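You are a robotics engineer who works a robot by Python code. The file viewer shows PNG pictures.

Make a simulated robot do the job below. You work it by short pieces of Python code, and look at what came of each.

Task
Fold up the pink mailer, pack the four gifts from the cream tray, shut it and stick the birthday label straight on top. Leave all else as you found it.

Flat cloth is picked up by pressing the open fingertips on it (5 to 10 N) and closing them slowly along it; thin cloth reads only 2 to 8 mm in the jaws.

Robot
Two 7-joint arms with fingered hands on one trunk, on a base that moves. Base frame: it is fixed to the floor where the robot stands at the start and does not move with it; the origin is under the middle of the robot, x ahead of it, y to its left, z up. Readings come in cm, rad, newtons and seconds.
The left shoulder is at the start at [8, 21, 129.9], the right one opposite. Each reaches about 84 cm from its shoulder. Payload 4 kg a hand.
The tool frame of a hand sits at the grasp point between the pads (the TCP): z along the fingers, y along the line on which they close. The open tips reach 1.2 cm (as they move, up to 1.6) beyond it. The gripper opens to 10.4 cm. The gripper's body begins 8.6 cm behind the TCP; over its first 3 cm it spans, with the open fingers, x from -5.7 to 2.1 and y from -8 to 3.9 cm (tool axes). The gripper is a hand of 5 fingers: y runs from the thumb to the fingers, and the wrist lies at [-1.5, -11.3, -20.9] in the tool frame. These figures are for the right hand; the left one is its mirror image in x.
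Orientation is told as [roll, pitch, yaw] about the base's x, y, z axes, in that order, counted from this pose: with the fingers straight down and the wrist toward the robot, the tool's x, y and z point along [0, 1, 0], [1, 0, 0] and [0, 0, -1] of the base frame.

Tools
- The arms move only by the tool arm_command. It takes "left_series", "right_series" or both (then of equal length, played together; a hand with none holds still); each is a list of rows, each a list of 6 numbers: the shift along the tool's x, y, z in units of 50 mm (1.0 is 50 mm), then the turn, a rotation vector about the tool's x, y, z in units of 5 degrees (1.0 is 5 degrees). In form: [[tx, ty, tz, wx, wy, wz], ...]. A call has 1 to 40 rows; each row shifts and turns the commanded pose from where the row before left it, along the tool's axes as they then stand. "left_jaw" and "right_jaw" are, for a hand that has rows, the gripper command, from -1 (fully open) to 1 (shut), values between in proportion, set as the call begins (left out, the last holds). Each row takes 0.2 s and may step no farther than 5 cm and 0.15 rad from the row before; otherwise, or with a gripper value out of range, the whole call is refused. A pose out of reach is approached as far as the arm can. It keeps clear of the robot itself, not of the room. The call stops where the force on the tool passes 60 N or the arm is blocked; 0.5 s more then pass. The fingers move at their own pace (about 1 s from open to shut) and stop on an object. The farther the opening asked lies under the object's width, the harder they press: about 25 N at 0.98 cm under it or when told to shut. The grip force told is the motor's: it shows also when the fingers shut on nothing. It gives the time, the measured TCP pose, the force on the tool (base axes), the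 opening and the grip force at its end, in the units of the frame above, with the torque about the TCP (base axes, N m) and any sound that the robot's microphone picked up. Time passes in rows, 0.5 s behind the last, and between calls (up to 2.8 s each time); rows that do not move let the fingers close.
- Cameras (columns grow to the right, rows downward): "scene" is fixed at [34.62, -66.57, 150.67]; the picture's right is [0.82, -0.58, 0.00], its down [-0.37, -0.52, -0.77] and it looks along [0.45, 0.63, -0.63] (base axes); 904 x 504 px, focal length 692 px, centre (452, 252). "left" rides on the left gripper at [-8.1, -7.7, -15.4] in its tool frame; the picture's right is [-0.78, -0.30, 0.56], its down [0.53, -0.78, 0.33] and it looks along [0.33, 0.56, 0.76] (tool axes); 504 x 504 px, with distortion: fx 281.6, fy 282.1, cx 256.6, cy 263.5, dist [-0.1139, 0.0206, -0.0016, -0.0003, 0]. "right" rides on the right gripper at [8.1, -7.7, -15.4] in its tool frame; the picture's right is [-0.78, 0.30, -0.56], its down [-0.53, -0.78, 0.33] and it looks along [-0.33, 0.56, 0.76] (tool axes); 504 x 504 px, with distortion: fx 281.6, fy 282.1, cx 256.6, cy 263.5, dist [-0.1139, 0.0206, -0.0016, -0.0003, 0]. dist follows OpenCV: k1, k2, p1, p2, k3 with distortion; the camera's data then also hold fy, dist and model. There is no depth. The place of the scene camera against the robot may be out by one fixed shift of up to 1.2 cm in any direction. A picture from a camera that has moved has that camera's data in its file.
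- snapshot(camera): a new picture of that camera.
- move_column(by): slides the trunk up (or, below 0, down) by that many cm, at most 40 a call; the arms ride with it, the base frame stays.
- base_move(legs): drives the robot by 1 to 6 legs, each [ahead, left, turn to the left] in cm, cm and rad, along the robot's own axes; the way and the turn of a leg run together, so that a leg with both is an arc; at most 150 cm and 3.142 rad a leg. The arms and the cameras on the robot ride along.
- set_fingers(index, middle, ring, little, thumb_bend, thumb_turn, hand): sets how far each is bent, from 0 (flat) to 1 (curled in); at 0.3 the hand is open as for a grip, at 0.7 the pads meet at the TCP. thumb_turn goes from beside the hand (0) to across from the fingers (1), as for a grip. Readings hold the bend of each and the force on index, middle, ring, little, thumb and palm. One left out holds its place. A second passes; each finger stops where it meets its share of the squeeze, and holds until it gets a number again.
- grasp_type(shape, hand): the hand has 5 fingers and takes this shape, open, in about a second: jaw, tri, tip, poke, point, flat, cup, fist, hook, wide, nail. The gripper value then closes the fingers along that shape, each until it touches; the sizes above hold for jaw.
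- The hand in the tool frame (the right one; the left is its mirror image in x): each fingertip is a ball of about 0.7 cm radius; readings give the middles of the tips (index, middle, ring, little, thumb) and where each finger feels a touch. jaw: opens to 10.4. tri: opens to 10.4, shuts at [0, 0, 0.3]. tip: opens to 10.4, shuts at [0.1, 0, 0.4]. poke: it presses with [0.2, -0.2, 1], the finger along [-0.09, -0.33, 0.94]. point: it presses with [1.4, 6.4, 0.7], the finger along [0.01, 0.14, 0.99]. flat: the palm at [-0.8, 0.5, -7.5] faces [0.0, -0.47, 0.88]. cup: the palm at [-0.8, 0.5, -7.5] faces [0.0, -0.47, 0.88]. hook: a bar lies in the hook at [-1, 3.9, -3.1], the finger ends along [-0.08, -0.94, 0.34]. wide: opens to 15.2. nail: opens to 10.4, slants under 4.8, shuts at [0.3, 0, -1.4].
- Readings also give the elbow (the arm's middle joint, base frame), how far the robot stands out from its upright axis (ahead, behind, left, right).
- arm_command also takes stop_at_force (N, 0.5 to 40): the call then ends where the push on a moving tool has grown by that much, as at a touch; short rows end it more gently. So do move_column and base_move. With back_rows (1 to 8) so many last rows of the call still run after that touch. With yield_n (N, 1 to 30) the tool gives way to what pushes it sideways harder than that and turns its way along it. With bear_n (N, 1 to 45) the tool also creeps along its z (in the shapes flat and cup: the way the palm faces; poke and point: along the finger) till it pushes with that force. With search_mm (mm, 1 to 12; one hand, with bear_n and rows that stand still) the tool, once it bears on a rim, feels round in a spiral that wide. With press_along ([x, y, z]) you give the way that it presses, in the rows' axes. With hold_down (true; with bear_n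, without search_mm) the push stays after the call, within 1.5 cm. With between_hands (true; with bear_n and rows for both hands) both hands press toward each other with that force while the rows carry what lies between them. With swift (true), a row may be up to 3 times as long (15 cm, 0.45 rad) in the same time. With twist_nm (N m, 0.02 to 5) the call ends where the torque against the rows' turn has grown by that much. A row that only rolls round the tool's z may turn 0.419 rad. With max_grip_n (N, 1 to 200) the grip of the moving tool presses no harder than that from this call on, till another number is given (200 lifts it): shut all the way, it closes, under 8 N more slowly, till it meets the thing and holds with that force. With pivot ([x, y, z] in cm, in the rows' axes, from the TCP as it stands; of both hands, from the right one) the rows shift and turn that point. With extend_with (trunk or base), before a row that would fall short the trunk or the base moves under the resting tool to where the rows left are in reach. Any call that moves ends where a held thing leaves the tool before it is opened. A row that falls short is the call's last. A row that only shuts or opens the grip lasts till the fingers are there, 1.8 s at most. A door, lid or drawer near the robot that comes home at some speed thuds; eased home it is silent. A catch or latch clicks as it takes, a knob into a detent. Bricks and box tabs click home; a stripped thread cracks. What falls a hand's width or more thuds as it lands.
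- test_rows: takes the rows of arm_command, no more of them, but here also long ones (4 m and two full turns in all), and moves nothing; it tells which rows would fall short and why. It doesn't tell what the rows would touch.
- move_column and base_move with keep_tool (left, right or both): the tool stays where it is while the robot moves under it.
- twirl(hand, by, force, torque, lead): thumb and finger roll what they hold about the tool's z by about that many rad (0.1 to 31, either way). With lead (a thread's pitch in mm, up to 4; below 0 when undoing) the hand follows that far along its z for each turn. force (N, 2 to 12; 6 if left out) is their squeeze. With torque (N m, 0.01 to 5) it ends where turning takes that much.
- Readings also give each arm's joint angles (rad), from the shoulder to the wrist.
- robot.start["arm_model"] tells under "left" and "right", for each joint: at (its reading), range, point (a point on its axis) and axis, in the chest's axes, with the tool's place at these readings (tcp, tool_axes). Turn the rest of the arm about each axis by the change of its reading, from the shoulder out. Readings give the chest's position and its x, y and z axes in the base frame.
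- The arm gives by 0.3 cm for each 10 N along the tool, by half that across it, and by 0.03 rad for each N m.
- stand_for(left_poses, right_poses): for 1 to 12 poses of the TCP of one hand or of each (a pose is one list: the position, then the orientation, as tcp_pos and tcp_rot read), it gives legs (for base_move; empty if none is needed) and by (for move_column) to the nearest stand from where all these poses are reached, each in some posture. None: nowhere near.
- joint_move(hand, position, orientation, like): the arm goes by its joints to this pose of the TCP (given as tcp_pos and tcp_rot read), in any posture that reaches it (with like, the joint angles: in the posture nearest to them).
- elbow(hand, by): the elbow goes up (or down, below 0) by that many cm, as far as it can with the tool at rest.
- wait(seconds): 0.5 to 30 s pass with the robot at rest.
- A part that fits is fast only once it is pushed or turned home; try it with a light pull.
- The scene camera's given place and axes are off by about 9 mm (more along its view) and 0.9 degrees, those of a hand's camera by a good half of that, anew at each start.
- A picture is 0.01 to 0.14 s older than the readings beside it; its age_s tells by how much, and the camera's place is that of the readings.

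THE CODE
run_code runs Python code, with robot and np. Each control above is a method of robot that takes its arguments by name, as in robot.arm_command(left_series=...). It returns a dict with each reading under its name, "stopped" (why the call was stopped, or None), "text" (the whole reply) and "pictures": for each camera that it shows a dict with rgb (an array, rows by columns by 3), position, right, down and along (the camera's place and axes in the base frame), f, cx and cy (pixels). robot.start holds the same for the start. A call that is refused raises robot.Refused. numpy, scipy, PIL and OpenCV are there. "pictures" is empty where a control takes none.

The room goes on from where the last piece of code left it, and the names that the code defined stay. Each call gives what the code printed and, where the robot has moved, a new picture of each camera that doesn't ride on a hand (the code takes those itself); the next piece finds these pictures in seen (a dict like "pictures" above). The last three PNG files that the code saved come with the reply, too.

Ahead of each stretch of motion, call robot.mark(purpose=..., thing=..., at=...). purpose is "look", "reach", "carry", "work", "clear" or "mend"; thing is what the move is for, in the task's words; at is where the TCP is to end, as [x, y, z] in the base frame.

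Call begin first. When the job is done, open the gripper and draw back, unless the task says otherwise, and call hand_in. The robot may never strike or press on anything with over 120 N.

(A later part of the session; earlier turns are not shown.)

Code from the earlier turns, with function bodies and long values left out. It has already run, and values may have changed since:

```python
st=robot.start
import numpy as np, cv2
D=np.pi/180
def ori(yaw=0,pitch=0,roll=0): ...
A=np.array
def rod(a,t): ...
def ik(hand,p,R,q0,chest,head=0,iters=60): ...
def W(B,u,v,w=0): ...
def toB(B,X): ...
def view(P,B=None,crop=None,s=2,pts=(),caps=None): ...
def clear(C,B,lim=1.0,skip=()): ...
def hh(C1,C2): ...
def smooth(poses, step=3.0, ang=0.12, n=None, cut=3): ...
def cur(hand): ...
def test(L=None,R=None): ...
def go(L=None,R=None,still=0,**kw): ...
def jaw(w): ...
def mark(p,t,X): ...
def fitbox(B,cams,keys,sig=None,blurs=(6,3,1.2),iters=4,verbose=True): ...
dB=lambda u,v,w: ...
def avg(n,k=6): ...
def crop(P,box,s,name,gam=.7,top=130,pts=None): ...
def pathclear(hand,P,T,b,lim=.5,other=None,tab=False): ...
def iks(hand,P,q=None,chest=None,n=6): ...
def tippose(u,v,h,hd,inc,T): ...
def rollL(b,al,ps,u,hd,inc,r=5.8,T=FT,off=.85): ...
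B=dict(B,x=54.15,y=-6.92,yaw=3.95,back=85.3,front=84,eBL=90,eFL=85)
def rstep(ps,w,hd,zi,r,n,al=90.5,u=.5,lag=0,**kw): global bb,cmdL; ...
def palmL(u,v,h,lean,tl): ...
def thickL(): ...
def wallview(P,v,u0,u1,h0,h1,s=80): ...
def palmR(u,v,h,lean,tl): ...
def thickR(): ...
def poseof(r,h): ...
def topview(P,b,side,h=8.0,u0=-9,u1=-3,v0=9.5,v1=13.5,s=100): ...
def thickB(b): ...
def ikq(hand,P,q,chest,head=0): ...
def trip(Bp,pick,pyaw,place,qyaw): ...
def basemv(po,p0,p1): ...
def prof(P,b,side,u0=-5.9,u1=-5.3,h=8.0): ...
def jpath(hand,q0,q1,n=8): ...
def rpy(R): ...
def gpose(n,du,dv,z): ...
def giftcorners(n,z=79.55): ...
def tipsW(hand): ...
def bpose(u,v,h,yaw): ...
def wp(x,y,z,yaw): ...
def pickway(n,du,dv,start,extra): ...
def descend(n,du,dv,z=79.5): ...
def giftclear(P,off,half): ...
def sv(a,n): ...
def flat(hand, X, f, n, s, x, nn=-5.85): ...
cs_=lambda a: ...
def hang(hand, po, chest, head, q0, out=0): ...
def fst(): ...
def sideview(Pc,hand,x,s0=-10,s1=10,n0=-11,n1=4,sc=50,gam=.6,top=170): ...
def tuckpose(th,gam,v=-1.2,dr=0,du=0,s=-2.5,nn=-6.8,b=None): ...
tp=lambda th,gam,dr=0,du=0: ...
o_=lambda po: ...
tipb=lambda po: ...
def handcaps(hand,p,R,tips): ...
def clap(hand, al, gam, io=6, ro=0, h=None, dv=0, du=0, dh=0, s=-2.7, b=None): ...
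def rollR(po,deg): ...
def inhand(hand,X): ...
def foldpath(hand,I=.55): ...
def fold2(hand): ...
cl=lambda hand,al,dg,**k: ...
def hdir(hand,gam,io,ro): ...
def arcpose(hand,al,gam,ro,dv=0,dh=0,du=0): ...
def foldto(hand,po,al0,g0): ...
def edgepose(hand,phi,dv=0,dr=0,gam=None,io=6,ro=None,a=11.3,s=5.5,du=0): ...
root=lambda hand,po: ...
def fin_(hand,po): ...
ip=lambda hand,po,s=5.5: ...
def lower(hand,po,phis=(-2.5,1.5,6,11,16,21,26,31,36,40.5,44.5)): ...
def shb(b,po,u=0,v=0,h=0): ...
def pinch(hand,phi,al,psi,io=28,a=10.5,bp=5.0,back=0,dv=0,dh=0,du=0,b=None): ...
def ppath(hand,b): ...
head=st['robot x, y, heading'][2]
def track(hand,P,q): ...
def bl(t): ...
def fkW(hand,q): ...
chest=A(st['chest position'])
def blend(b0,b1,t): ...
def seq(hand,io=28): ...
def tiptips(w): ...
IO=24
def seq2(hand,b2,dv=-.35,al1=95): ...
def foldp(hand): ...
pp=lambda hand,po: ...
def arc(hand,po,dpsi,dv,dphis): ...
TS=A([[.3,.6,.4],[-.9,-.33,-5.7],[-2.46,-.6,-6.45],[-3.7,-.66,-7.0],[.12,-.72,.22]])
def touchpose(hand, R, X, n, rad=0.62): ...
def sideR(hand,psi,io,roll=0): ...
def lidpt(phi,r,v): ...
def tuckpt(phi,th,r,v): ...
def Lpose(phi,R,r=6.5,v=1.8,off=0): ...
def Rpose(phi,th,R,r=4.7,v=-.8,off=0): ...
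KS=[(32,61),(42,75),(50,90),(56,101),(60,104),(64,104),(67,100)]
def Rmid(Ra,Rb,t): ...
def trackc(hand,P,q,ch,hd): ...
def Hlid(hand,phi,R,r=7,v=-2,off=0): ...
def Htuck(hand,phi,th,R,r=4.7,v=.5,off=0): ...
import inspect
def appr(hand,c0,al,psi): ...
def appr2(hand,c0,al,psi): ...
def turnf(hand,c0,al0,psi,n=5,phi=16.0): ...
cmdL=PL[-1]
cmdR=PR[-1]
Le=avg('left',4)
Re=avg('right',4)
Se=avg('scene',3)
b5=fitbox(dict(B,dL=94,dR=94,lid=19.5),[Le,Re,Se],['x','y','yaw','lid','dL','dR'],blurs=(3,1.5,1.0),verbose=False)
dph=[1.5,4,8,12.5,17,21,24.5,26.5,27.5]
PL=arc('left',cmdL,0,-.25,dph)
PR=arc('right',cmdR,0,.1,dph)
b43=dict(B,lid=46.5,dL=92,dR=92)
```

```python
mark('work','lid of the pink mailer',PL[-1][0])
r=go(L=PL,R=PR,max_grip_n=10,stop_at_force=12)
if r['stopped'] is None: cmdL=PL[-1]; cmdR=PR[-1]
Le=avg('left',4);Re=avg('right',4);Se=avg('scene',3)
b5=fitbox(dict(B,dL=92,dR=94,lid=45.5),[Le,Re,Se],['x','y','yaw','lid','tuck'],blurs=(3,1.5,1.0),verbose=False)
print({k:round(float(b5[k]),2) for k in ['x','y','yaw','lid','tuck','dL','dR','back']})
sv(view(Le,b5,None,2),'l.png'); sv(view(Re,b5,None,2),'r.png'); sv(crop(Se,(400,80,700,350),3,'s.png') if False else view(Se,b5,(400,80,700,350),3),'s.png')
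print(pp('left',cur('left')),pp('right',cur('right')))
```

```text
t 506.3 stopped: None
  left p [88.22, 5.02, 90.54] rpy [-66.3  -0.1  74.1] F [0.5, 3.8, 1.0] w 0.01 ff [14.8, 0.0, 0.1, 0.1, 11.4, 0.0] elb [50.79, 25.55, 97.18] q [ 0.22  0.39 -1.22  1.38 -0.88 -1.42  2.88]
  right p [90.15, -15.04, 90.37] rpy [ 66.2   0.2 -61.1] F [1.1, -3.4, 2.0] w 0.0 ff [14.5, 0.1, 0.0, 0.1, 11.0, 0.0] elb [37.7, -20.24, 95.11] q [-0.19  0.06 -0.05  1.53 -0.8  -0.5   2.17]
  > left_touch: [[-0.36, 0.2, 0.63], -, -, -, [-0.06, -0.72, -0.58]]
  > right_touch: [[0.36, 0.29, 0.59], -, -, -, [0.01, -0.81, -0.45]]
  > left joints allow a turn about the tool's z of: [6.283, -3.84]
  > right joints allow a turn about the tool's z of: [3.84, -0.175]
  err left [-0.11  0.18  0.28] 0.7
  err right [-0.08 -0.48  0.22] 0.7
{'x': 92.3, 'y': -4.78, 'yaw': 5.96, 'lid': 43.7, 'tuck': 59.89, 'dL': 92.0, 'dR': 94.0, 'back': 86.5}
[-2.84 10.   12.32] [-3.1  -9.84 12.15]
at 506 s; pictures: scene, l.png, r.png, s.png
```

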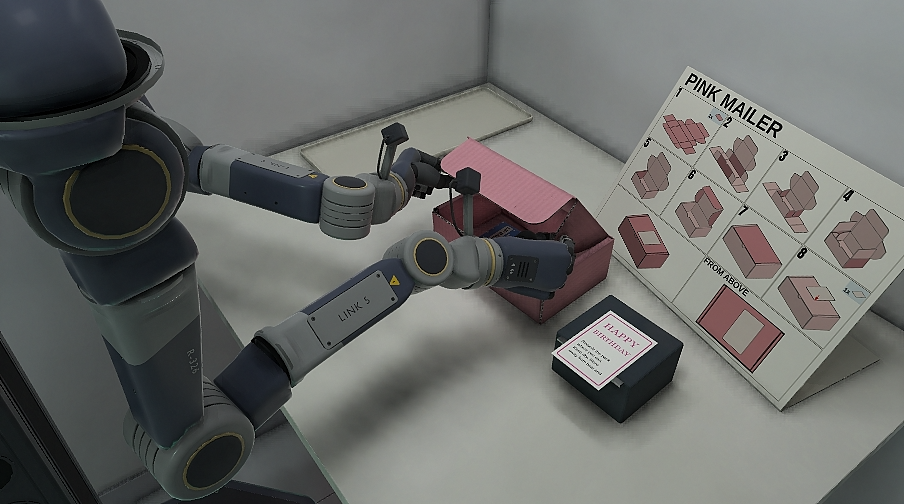

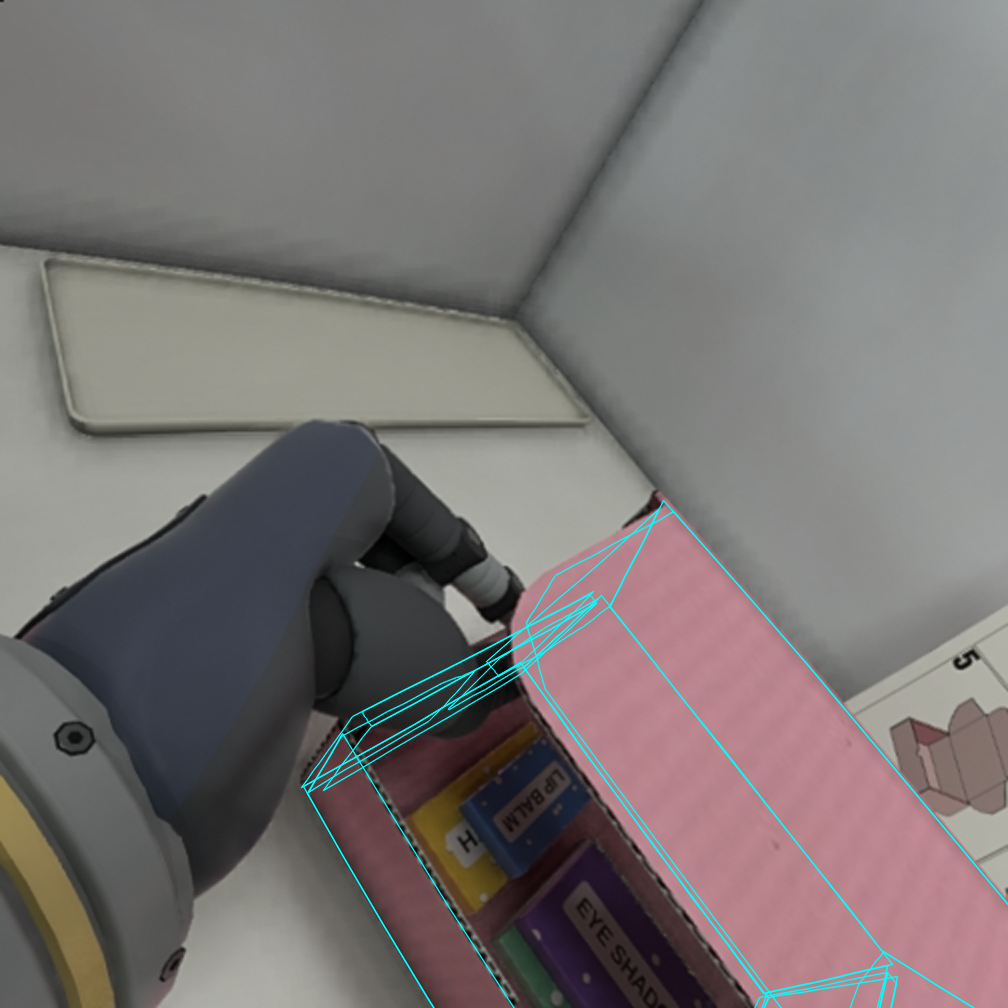

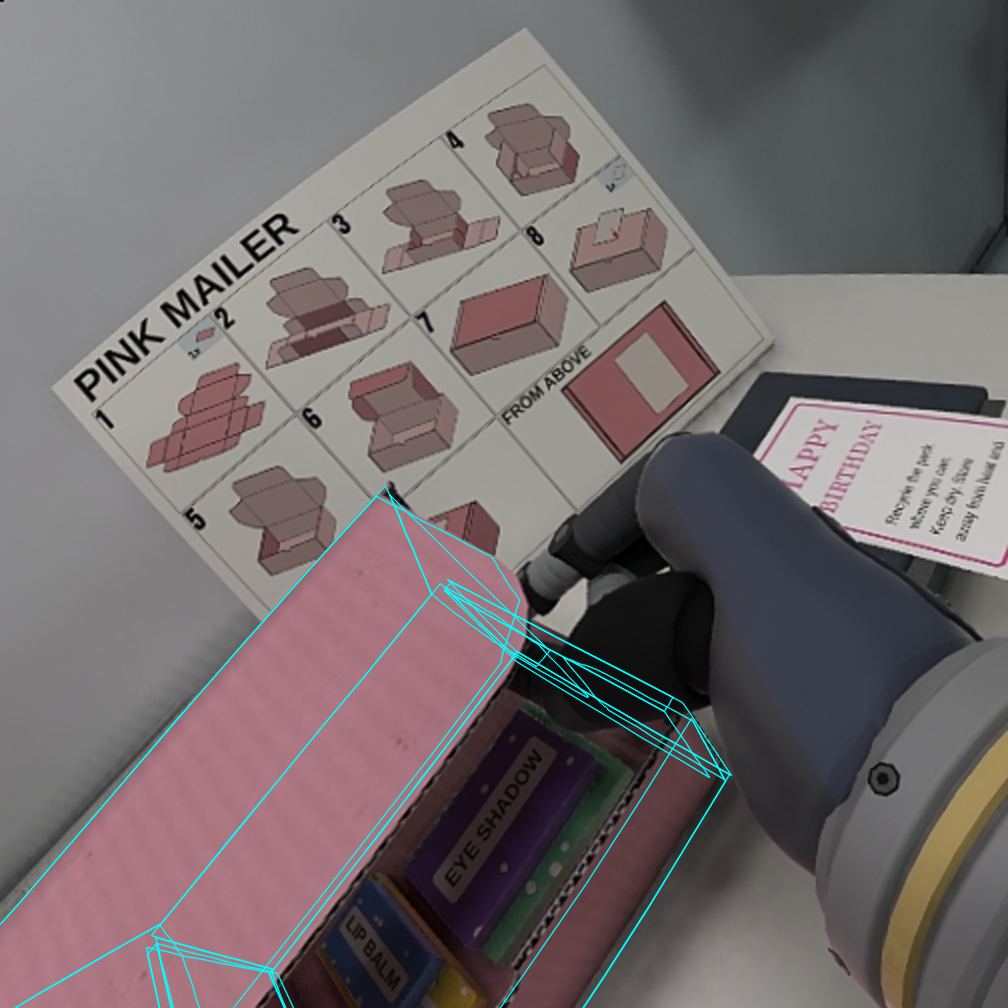

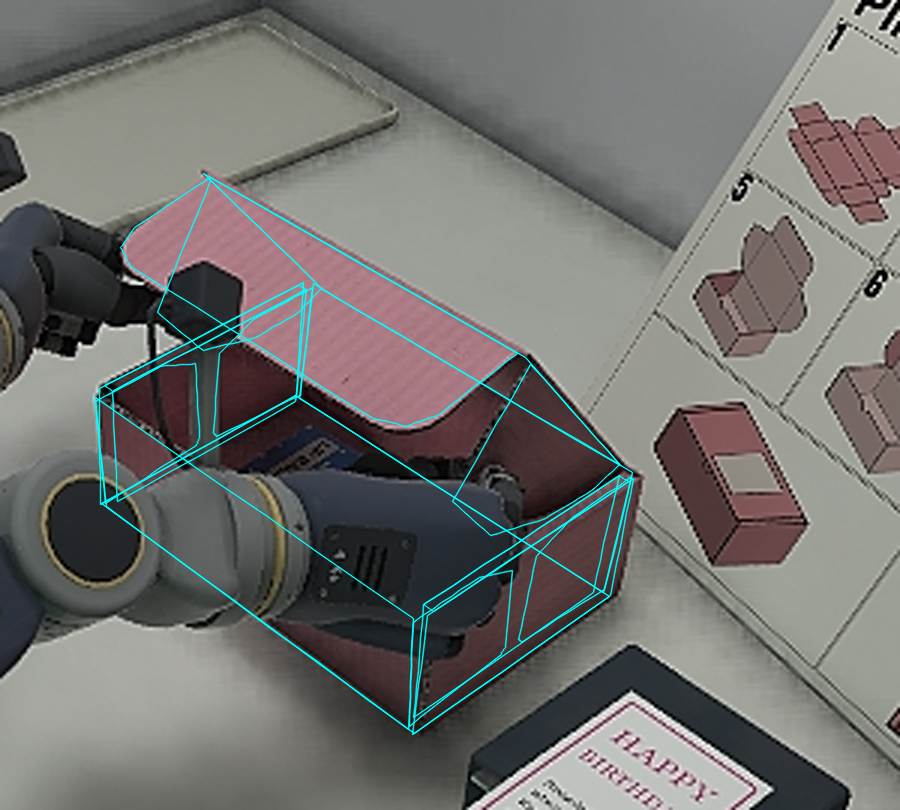

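```python
B.update(x=92.35,y=-4.78,yaw=6.0,lid=44.5,tuck=60,dL=91,dR=94)
RD_=rod(dB(1,0,0),5*D)@ori(B['yaw']+50)
RT_=sideR('left',35,42)
qR=A(st['right_joint angles']); qL=A(st['left_joint angles'])
bk=lambda po,d:(po[0]-d*po[1][:,2],po[1])
k1=bk(cmdR,3.5)
R0=cmdR[1]
k2=(shb(k1,B,-3,-3.5,1.2)[0] if False else k1[0]+dB(-2.5,-3.5,1.2),Rmid(R0,RD_,.1))
tgt=Hlid('right',41,RD_,7,-2,1.2)
print(np.round(toB(B,cmdR[0]),1),np.round(toB(B,k1[0]),1),np.round(toB(B,k2[0]),1),np.round(toB(B,tgt[0]),1))
keys=[cmdR,k1,k2,(W(B,-5,-18.5,18),Rmid(R0,RD_,.42)),(W(B,2,-15,21),Rmid(R0,RD_,.78)),(W(B,6.5,-7,18),RD_),tgt]
P=smooth(keys,step=3.0,ang=.125)
print(len(P))
print(pathclear('right',P[:6],tiptips(2.9),dict(B,dR=88),1.0))
print(pathclear('right',P[5:],TS,dict(B,dR=88),1.5,other=handcaps('left',*cmdL,TS)))
Qs,E,e=track('right',P,qR); print(np.round(Qs[::3],2),np.round(E[::3],1),e)
for ph in (50,60,70,80,92):
    po=Hlid('right',ph,RD_); q,e,el,wr=ik('right',*po,Qs[-1],chest,head); print(ph,np.round(toB(B,po[0]),1),np.round(q,2),round(e,3))
t=test(R=P); print(t if isinstance(t,str) else t)
```

```text
[-3.1 -9.5 12. ] [ -6.1 -10.8  13.4] [ -8.6 -14.3  14.6] [ 5.3 -1.5 14.6]
24
{'dR': (-0.03, 'idx3', 0)}
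{'other': (11.2, 'cam', 'cam', 18), 'lid': (1.11, 'thumb3', 18)}
[[-0.15  0.02 -0.03  1.55 -0.79 -0.48  2.15]
 [-0.19 -0.13  0.23  1.76 -0.06 -0.39  1.3 ]
 [-0.27  0.03  0.61  1.72  0.76 -0.7   0.17]
 [-0.08  0.32  0.66  1.58  0.8  -1.14 -0.3 ]
 [ 0.05  0.56  0.53  1.39  0.71 -1.37 -0.54]
 [ 0.12  0.79  0.36  1.15  0.64 -1.48 -0.74]
 [ 0.08  0.97  0.22  0.86  0.57 -1.47 -0.93]
 [-0.04  1.05  0.15  0.65  0.51 -1.37 -1.04]] [[ 38.  -19.8  95.1]
 [ 33.6 -20.2  95.7]
 [ 38.3 -18.6  95.1]
 [ 47.2 -17.7  96.3]
 [ 53.9 -19.2  98.9]
 [ 59.1 -21.3 102.7]
 [ 62.8 -21.1 106.6]
 [ 64.3 -18.4 108.6]] 0.02245260340802749
50 [ 3.6 -1.5 13.1] [-0.09  0.91  0.15  0.79  0.51 -1.35 -1.  ] 0.001
60 [ 2.7 -1.5 12.2] [-0.09  0.87  0.15  0.83  0.51 -1.35 -1.01] 0.004
70 [ 2.1 -1.5 11.1] [-0.1   0.84  0.16  0.86  0.51 -1.34 -1.02] 0.007
80 [ 1.7 -1.5 10. ] [-0.1   0.81  0.16  0.86  0.52 -1.33 -1.03] 0.012
92 [ 0.7 -2.7  8.6] [-0.08  0.77  0.17  0.89  0.53 -1.33 -1.06] 0.027
TEST: every row is in reach
right fingertips at the last pose, as now bent (base frame): [[97.8, -5.3, 92.2], [98.4, -7.2, 98.4], [99.5, -8.4, 99.0], [100.5, -9.1, 99.4], [97.0, -6.8, 92.3]]
None
at 506 s; pictures: scene
```

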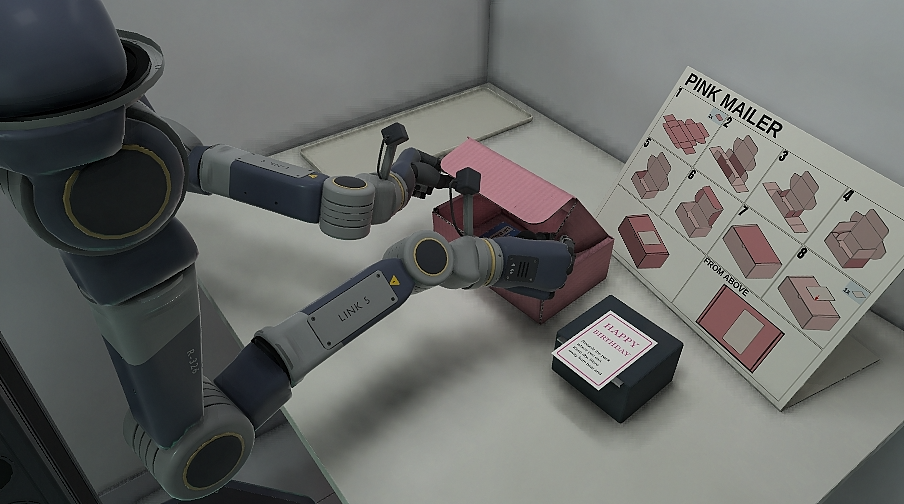

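```python
PRh=P
mark('reach','lid of the pink mailer',PRh[-1][0])
r=go(R=[cmdR,cmdR]+PRh[:8],right_jaw=jaw(2.9),max_grip_n=10)
print(r['stopped'])
if r['stopped'] is None: cmdR=PRh[7]
Le=avg('left',3);Re=avg('right',3);Se=avg('scene',3)
b5=fitbox(dict(B,dR=88,lid=43),[Le,Re,Se],['x','y','yaw','lid','tuck'],blurs=(5,3,1.5,1.0),verbose=False)
print({k:round(float(b5[k]),2) for k in ['x','y','yaw','lid','tuck','dL','dR','back']})
sv(view(Le,b5,None,2),'l.png'); sv(view(Re,b5,None,2),'r.png'); sv(view(Se,b5,(400,80,700,350),3),'s.png')
```

```text
t 509.3 stopped: None
  right p [87.57, -22.37, 94.84] rpy [ 50.6 -15.3 -28.2] F [0.6, 0.3, 0.7] w 2.89 ff [0.0, 0.0, 0.1, 0.1, 0.0, 0.0] elb [40.38, -19.52, 95.33] q [-0.05  0.14  0.39  1.66  0.79 -0.83  0.02]
  > left_touch: [[-0.28, 0.02, 0.62], -, -, -, [-0.09, -0.6, -0.32]]
  > right joints allow a turn about the tool's z of: [2.094, -2.967]
  err right [-0.19 -0.15  0.  ] 0.2
None
{'x': 92.39, 'y': -5.48, 'yaw': 6.12, 'lid': 43.89, 'tuck': 63.8, 'dL': 91.0, 'dR': 88.0, 'back': 86.5}
at 509 s; pictures: scene, l.png, r.png, s.png
```

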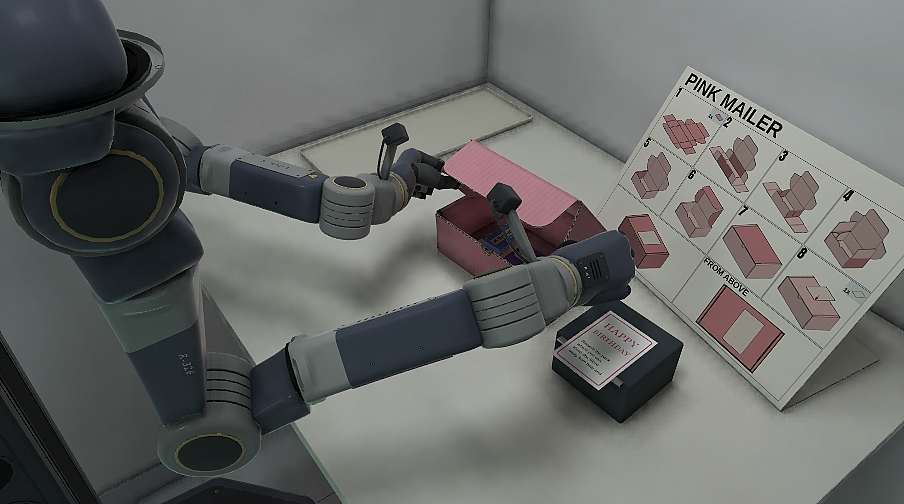

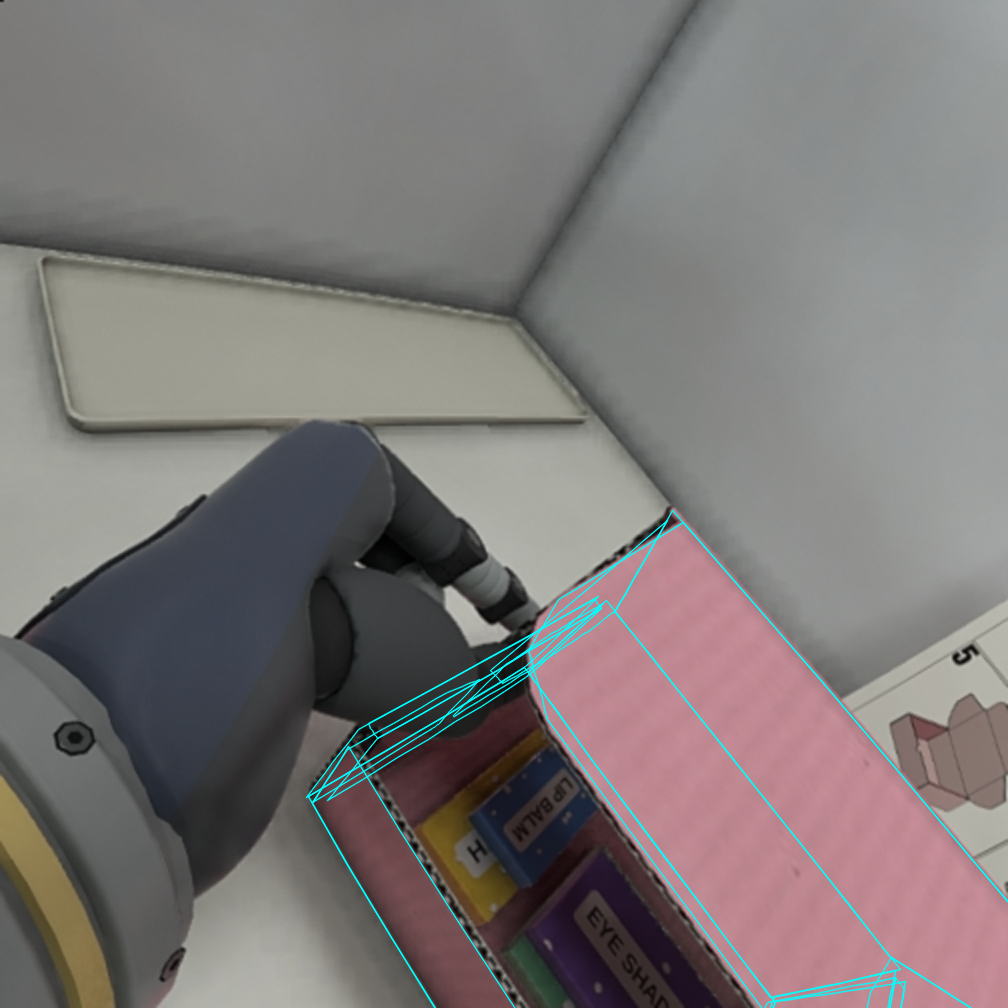

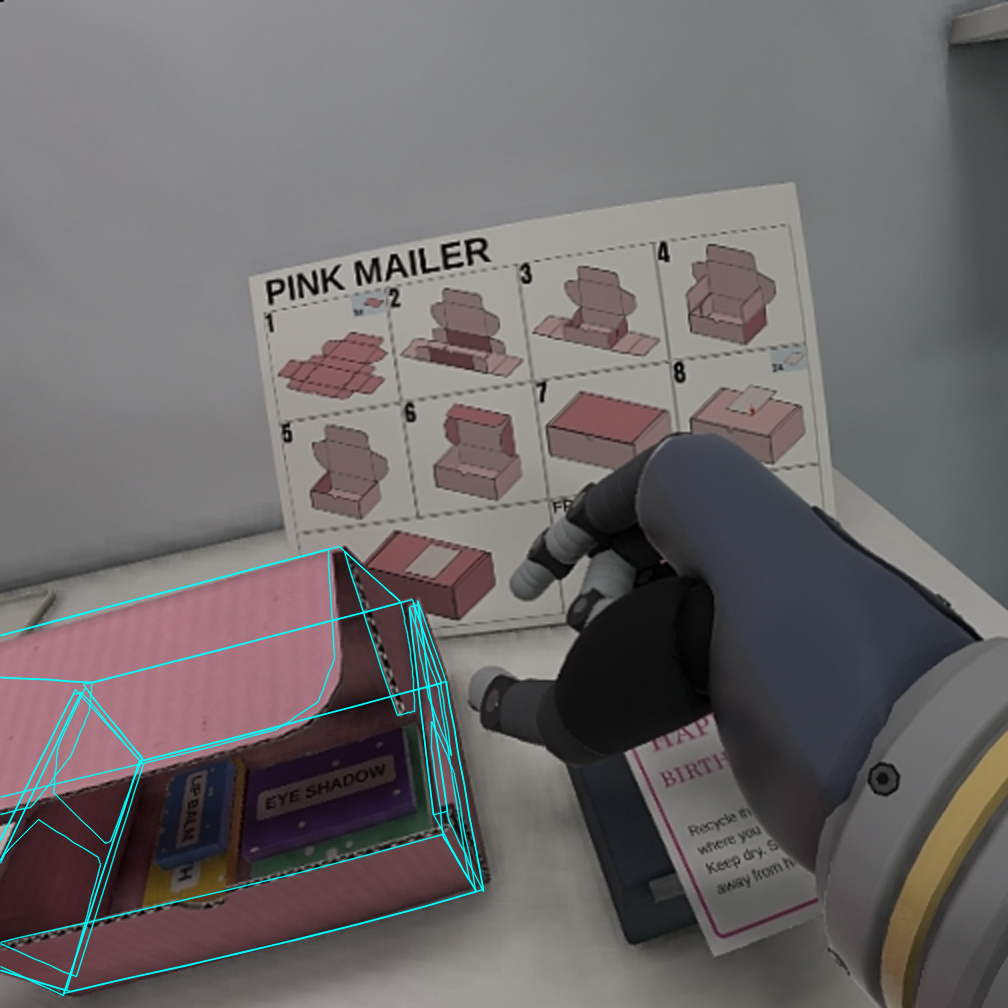

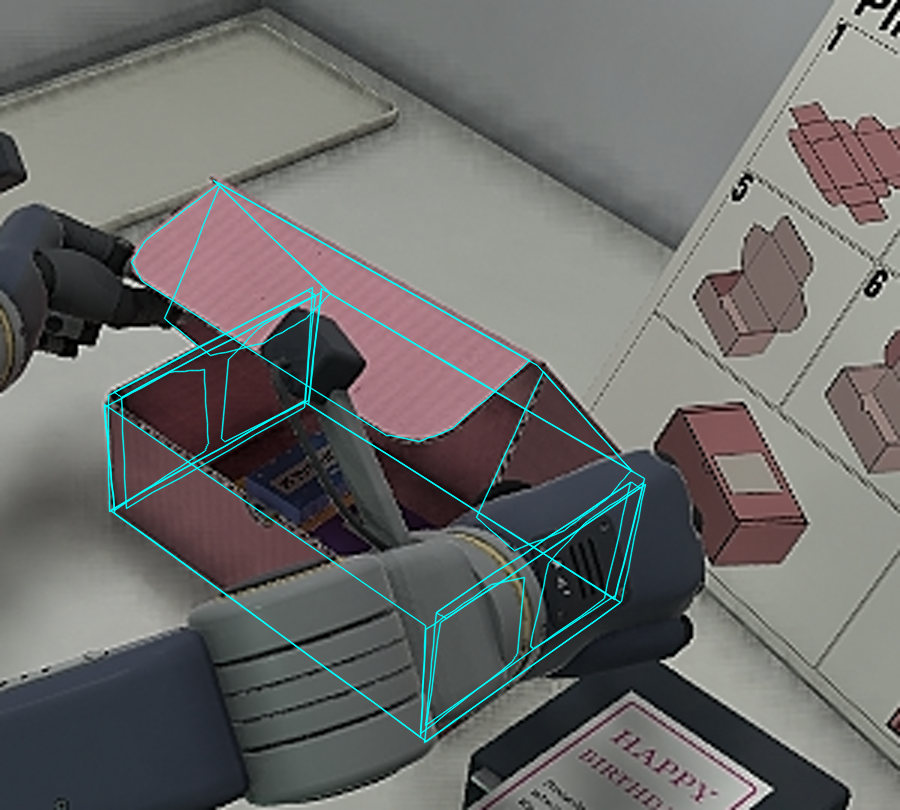

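```python
B.update(x=92.39,y=-5.48,yaw=6.1,lid=43.9,tuck=63,dL=87,dR=87)
RD_=rod(dB(1,0,0),5*D)@ori(B['yaw']+50)
tgt=Hlid('right',40.5,RD_,7,-2,.9)
R1=cmdR[1]
keys=[cmdR,(W(B,-1,-16.5,20),Rmid(R1,RD_,.45)),(W(B,4.5,-12,20.5),Rmid(R1,RD_,.85)),(W(B,6.5,-5.5,17.2),RD_),tgt]
P=smooth(keys,step=3.0,ang=.13)
print(len(P),np.round(toB(B,cmdR[0]),1))
print(pathclear('right',P[:4],tiptips(2.9),B,1.5))
print(pathclear('right',P,TS,B,1.5,other=handcaps('left',*cmdL,TS)))
Qs,E,e=track('right',P,A(st['right_joint angles'])); print(np.round(Qs[::3],2),e)
print([np.round(toB(B,p[0]),1) for p in P])
```

```text
17 [ -6.4 -16.1  16.7]
{}
{'other': (11.5, 'cam', 'cam', 16), 'lid': (0.8, 'thumb3', 16)}
[[-0.01  0.11  0.43  1.68  0.82 -0.84  0.  ]
 [ 0.09  0.35  0.41  1.54  0.81 -1.13 -0.28]
 [ 0.19  0.61  0.3   1.32  0.76 -1.36 -0.54]
 [ 0.21  0.84  0.15  1.04  0.72 -1.44 -0.76]
 [ 0.12  1.04  0.03  0.73  0.67 -1.42 -0.97]
 [-0.    1.01 -0.01  0.68  0.63 -1.33 -0.99]] 0.010579123449815061
[array([ -6.4, -16.1,  16.7]), array([ -5.9, -16.2,  17. ]), array([ -4.9, -16.2,  17.6]), array([ -4. , -16.3,  18.2]), array([ -3. , -16.4,  18.8]), array([ -2. , -16.4,  19.4]), array([ -1. , -16.3,  19.9]), array([  0.1, -15.6,  20.1]), array([  1.2, -14.7,  20.2]), array([  2.3, -13.8,  20.3]), array([  3.4, -12.9,  20.4]), array([  4.5, -11.4,  20.1]), array([ 5.4, -9. , 19. ]), array([ 6.1, -6.5, 17.7]), array([ 5.9, -4.1, 16.2]), array([ 5.4, -2.3, 15. ]), array([ 5.1, -1.5, 14.4])]
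at 509 s; pictures: none, as the robot has not moved
```

```python
P=P[:-1]+[Hlid('right',40.5,RD_,7,-2,.7),Hlid('right',40.5,RD_,7,-2,.1),Hlid('right',40.5,RD_,7,-2,-.25)]
mark('reach','lid of the pink mailer',P[-1][0])
r=go(R=P,right_jaw=1,max_grip_n=10)
if r['stopped'] is None: cmdR=P[-1]
Le=avg('left',3);Re=avg('right',3);Se=avg('scene',3)
b5=fitbox(dict(B),[Le,Re,Se],['x','y','yaw','lid','tuck'],blurs=(3,1.5,1.0),verbose=False)
print({k:round(float(b5[k]),2) for k in ['x','y','yaw','lid','tuck','dL','dR','back']})
print(st['left_ft_force'],st['right_ft_force'],st['left_finger forces'])
sv(view(Le,b5,None,2),'l.png'); sv(view(Re,b5,None,2),'r.png'); sv(view(Se,b5,(400,80,700,350),3),'s.png')
```

```text
t 513.3 stopped: None
  right p [96.66, -6.73, 91.91] rpy [ 3.6 -3.9 55.9] F [1.7, 1.0, 4.4] w 0.0 ff [0.0, 0.0, 0.0, 0.0, 0.1, 0.0] elb [62.0, -19.85, 106.86] q [-0.06  0.98 -0.04  0.7   0.64 -1.3  -0.97]
  > left_touch: [[-0.31, -0.05, 0.6], -, -, -, [-0.09, -0.72, -0.27]]
  > right joints allow a turn about the tool's z of: [2.269, -0.349]
  err right [-0.14 -0.17  0.1 ] 0.4
{'x': 92.44, 'y': -5.5, 'yaw': 6.16, 'lid': 44.44, 'tuck': 61.64, 'dL': 87.0, 'dR': 87.0, 'back': 86.5}
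[-1.2, 0.1, 1.2] [1.7, 1.0, 4.4] [11.1, 0.0, 0.0, 0.0, 10.9, 0.0]
at 514 s; pictures: scene, l.png, r.png, s.png
```

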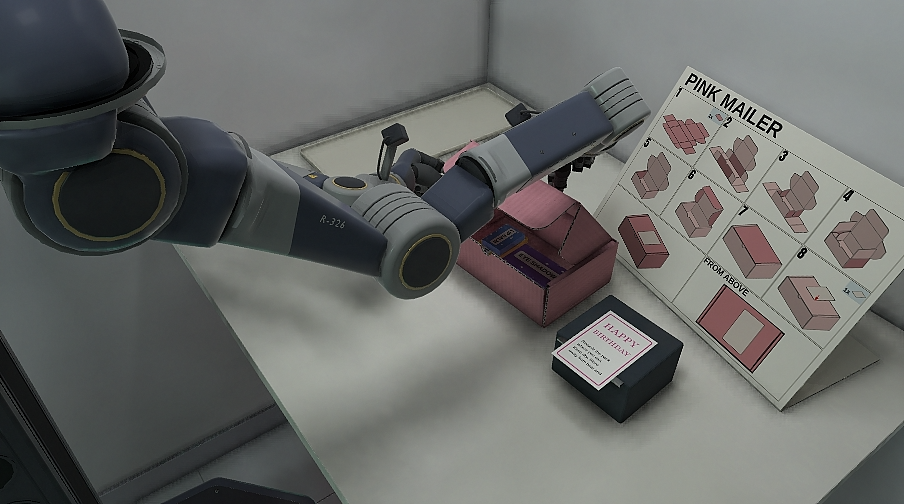

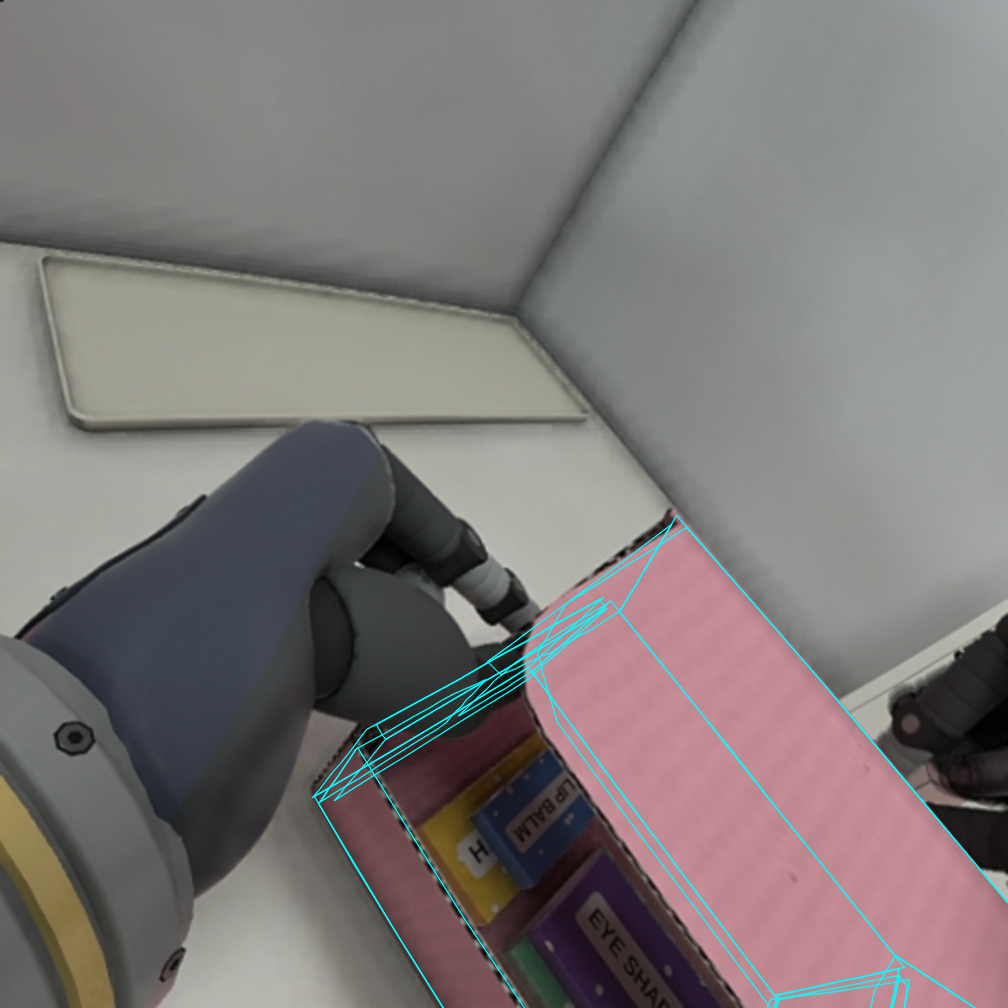

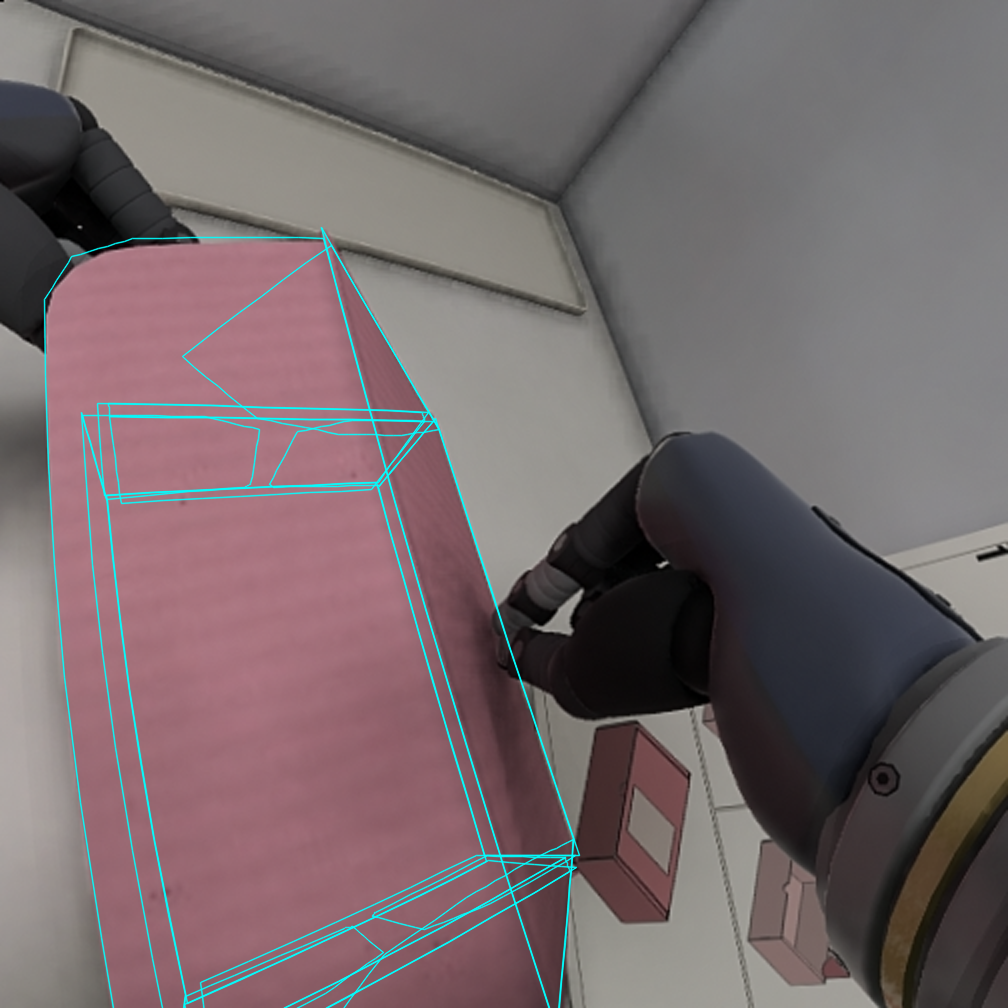

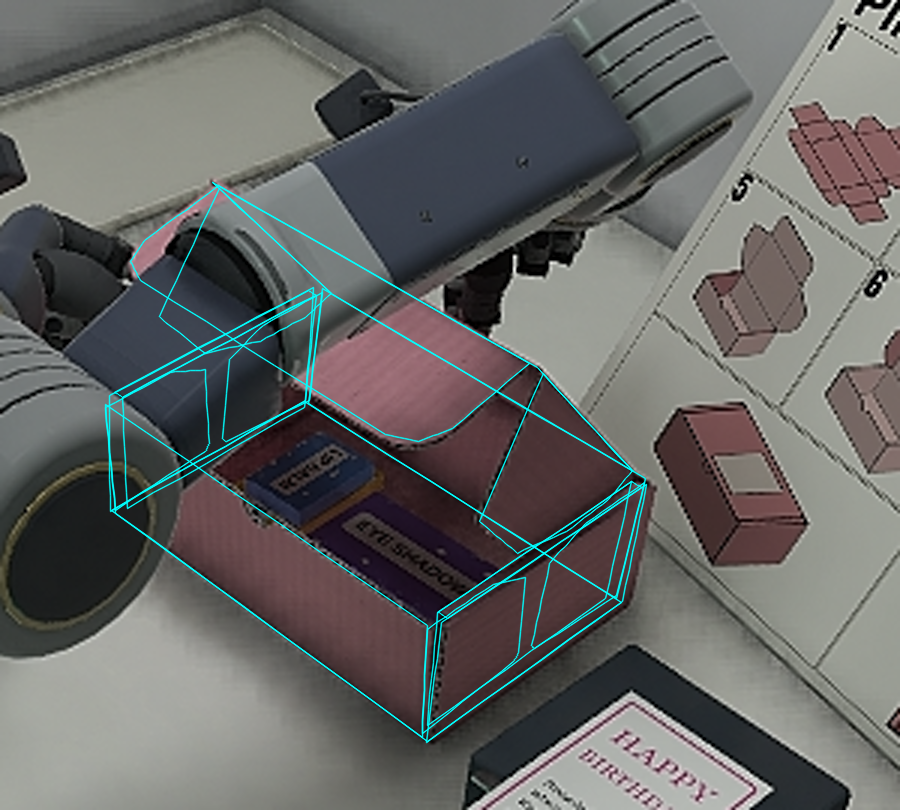

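```python
B.update(x=92.42,y=-5.49,yaw=6.1,lid=44.4,tuck=62)
RT_=sideR('left',35,42)
qL=A(st['left_joint angles']); print(qL)
L0=cmdL[1]
k1=bk(cmdL,3.5)
tgtL=Htuck('left',41,62,RT_,4.7,.5,.9)
print(np.round(toB(B,cmdL[0]),1),np.round(toB(B,k1[0]),1),np.round(toB(B,tgtL[0]),1))
keys=[cmdL,k1,(W(B,-10.5,12.3,15.8),Rmid(L0,RT_,.15)),(W(B,-11.2,9,20),Rmid(L0,RT_,.55)),(W(B,-8,3,20.6),RT_),tgtL]
P=smooth(keys,step=2.6,ang=.13)
print(len(P)); print([np.round(toB(B,p[0]),1) for p in P])
CR=handcaps('right',*cmdR,TS)
print(pathclear('left',P[:7],tiptips(2.9),B,1.5))
print(pathclear('left',P[4:],TS,B,1.5,other=CR))
Qs,E,e=track('left',P,qL); print(np.round(Qs[::2],2),np.round(E[::4],1),e)
q=Qs[-1]
for ph,th in KS[1:]:
    po=Htuck('left',ph,th,RT_); q,e,el,wr=ik('left',*po,q,chest,head)
    b=dict(B,lid=ph+3.5,tuck=th); CR=handcaps('right',*Hlid('right',ph,RD_),TS); CL=handcaps('left',*po,TS)
    print(ph,th,np.round(toB(B,po[0]),1),np.round(q,2),round(e,3),[(k,c,round(d,2)) for k,c,d in clear(CL,b,1.0)],hh(CL,CR))
```

```text
[ 0.22  0.38 -1.22  1.39 -0.89 -1.41  2.88]
[-3.  10.7 12.1] [-5.9 11.9 13.5] [-7.3  0.3 19.2]
12
[array([-3. , 10.7, 12.1]), array([-4. , 11.1, 12.6]), array([-6. , 11.8, 13.6]), array([-8.1, 12.1, 14.7]), array([-10. ,  11.9,  16. ]), array([-10.8,  10.7,  17.9]), array([-10.9,   9. ,  19.5]), array([-10.1,   6.9,  20.2]), array([-9. ,  4.8, 20.4]), array([-8. ,  2.6, 20.2]), array([-7.5,  1. , 19.6]), array([-7.3,  0.3, 19.2])]
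{'tuck': (1.32, 'thumb1', 0), 'dL': (0.85, 'thumb3', 1)}
{'other': (5.7, 'thumb1', 'cam', 7), 'tuck': (0.86, 'idx3', 7)}
[[ 0.09  0.43 -1.17  1.32 -0.85 -1.4   2.89]
 [ 0.26  0.39 -1.35  1.47 -0.86 -1.48  2.85]
 [ 0.38  0.42 -1.57  1.67 -0.78 -1.63  2.76]
 [ 0.2   0.62 -1.49  1.75 -0.52 -1.81  2.65]
 [ 0.04  0.8  -1.39  1.63 -0.26 -1.81  2.62]
 [-0.09  0.88 -1.33  1.47 -0.16 -1.76  2.62]] [[ 50.8  25.4  97.6]
 [ 49.9  28.9  97.8]
 [ 60.5  25.2 104.1]] 0.01984178014745471
42 75 [-7.1  0.3 17. ] [-0.12  0.84 -1.32  1.39 -0.2  -1.69  2.65] 0.001 [('tuck', 'idx3', -0.02)] (6.2, 'cam', 'cam')
50 90 [-7.5  0.3 13.9] [-0.14  0.76 -1.3   1.34 -0.28 -1.63  2.67] 0.003 [('tuck', 'idx3', -0.02)] (5.3, 'cam', 'cam')
56 101 [-7.4  0.3 11.8] [-0.15  0.72 -1.28  1.28 -0.32 -1.58  2.69] 0.001 [('tuck', 'idx2', -0.15)] (4.5, 'cam', 'cam')
60 104 [-7.4  0.3 10.7] [-0.16  0.7  -1.27  1.25 -0.34 -1.55  2.7 ] 0.001 [('tuck', 'idx2', -0.27)] (4.3, 'cam', 'cam')
64 104 [-7.6  0.3  9.7] [-0.17  0.67 -1.25  1.23 -0.37 -1.53  2.71] 0.001 [('tuck', 'idx2', -0.33)] (4.2, 'cam', 'cam')
67 100 [-7.9  0.3  9. ] [-0.18  0.65 -1.24  1.22 -0.39 -1.52  2.72] 0.016 [('front', 'thumb3', 0.37), ('tuck', 'idx2', -0.31)] (4.5, 'cam', 'cam')
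at 514 s; pictures: none, as the robot has not moved
```

```python
PLt=P
mark('reach','tuck flap of the pink mailer',PLt[-1][0])
r=go(L=[cmdL,cmdL]+PLt[:7],left_jaw=jaw(2.9),max_grip_n=10)
if r['stopped'] is None: cmdL=PLt[6]
Le=avg('left',3);Re=avg('right',3);Se=avg('scene',3)
b5=fitbox(dict(B),[Le,Re,Se],['x','y','yaw','lid','tuck'],blurs=(5,3,1.5,1.0),verbose=False)
print({k:round(float(b5[k]),2) for k in ['x','y','yaw','lid','tuck','dL','dR','back']})
print(st['left_ft_force'],st['right_ft_force'],st['right_finger forces'],st['right_tcp_pos'])
sv(view(Le,b5,None,2),'l.png'); sv(view(Re,b5,None,2),'r.png'); sv(view(Se,b5,(400,80,700,350),3),'s.png')
```

```text
t 517.5 stopped: None
  left p [80.28, 2.21, 97.79] rpy [-56.6  -0.2  67.1] F [-0.1, 0.3, 0.3] w 3.0 ff [0.0, 0.0, 0.0, 0.1, 0.0, 0.0] elb [49.22, 25.01, 96.62] q [ 0.19  0.34 -1.24  1.81 -0.79 -1.68  2.44]
  > left joints allow a turn about the tool's z of: [3.316, -3.84]
  err left [-0.38 -0.07  0.14] 0.4
{'x': 91.46, 'y': -5.62, 'yaw': 4.01, 'lid': 34.49, 'tuck': 57.82, 'dL': 87.0, 'dR': 87.0, 'back': 86.5}
[-0.1, 0.3, 0.3] [-0.5, 0.0, 2.1] [0.0, 0.1, 0.1, 0.0, 0.0, 0.1] [96.66, -6.76, 91.82]
at 519 s; pictures: scene, l.png, r.png, s.png
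```

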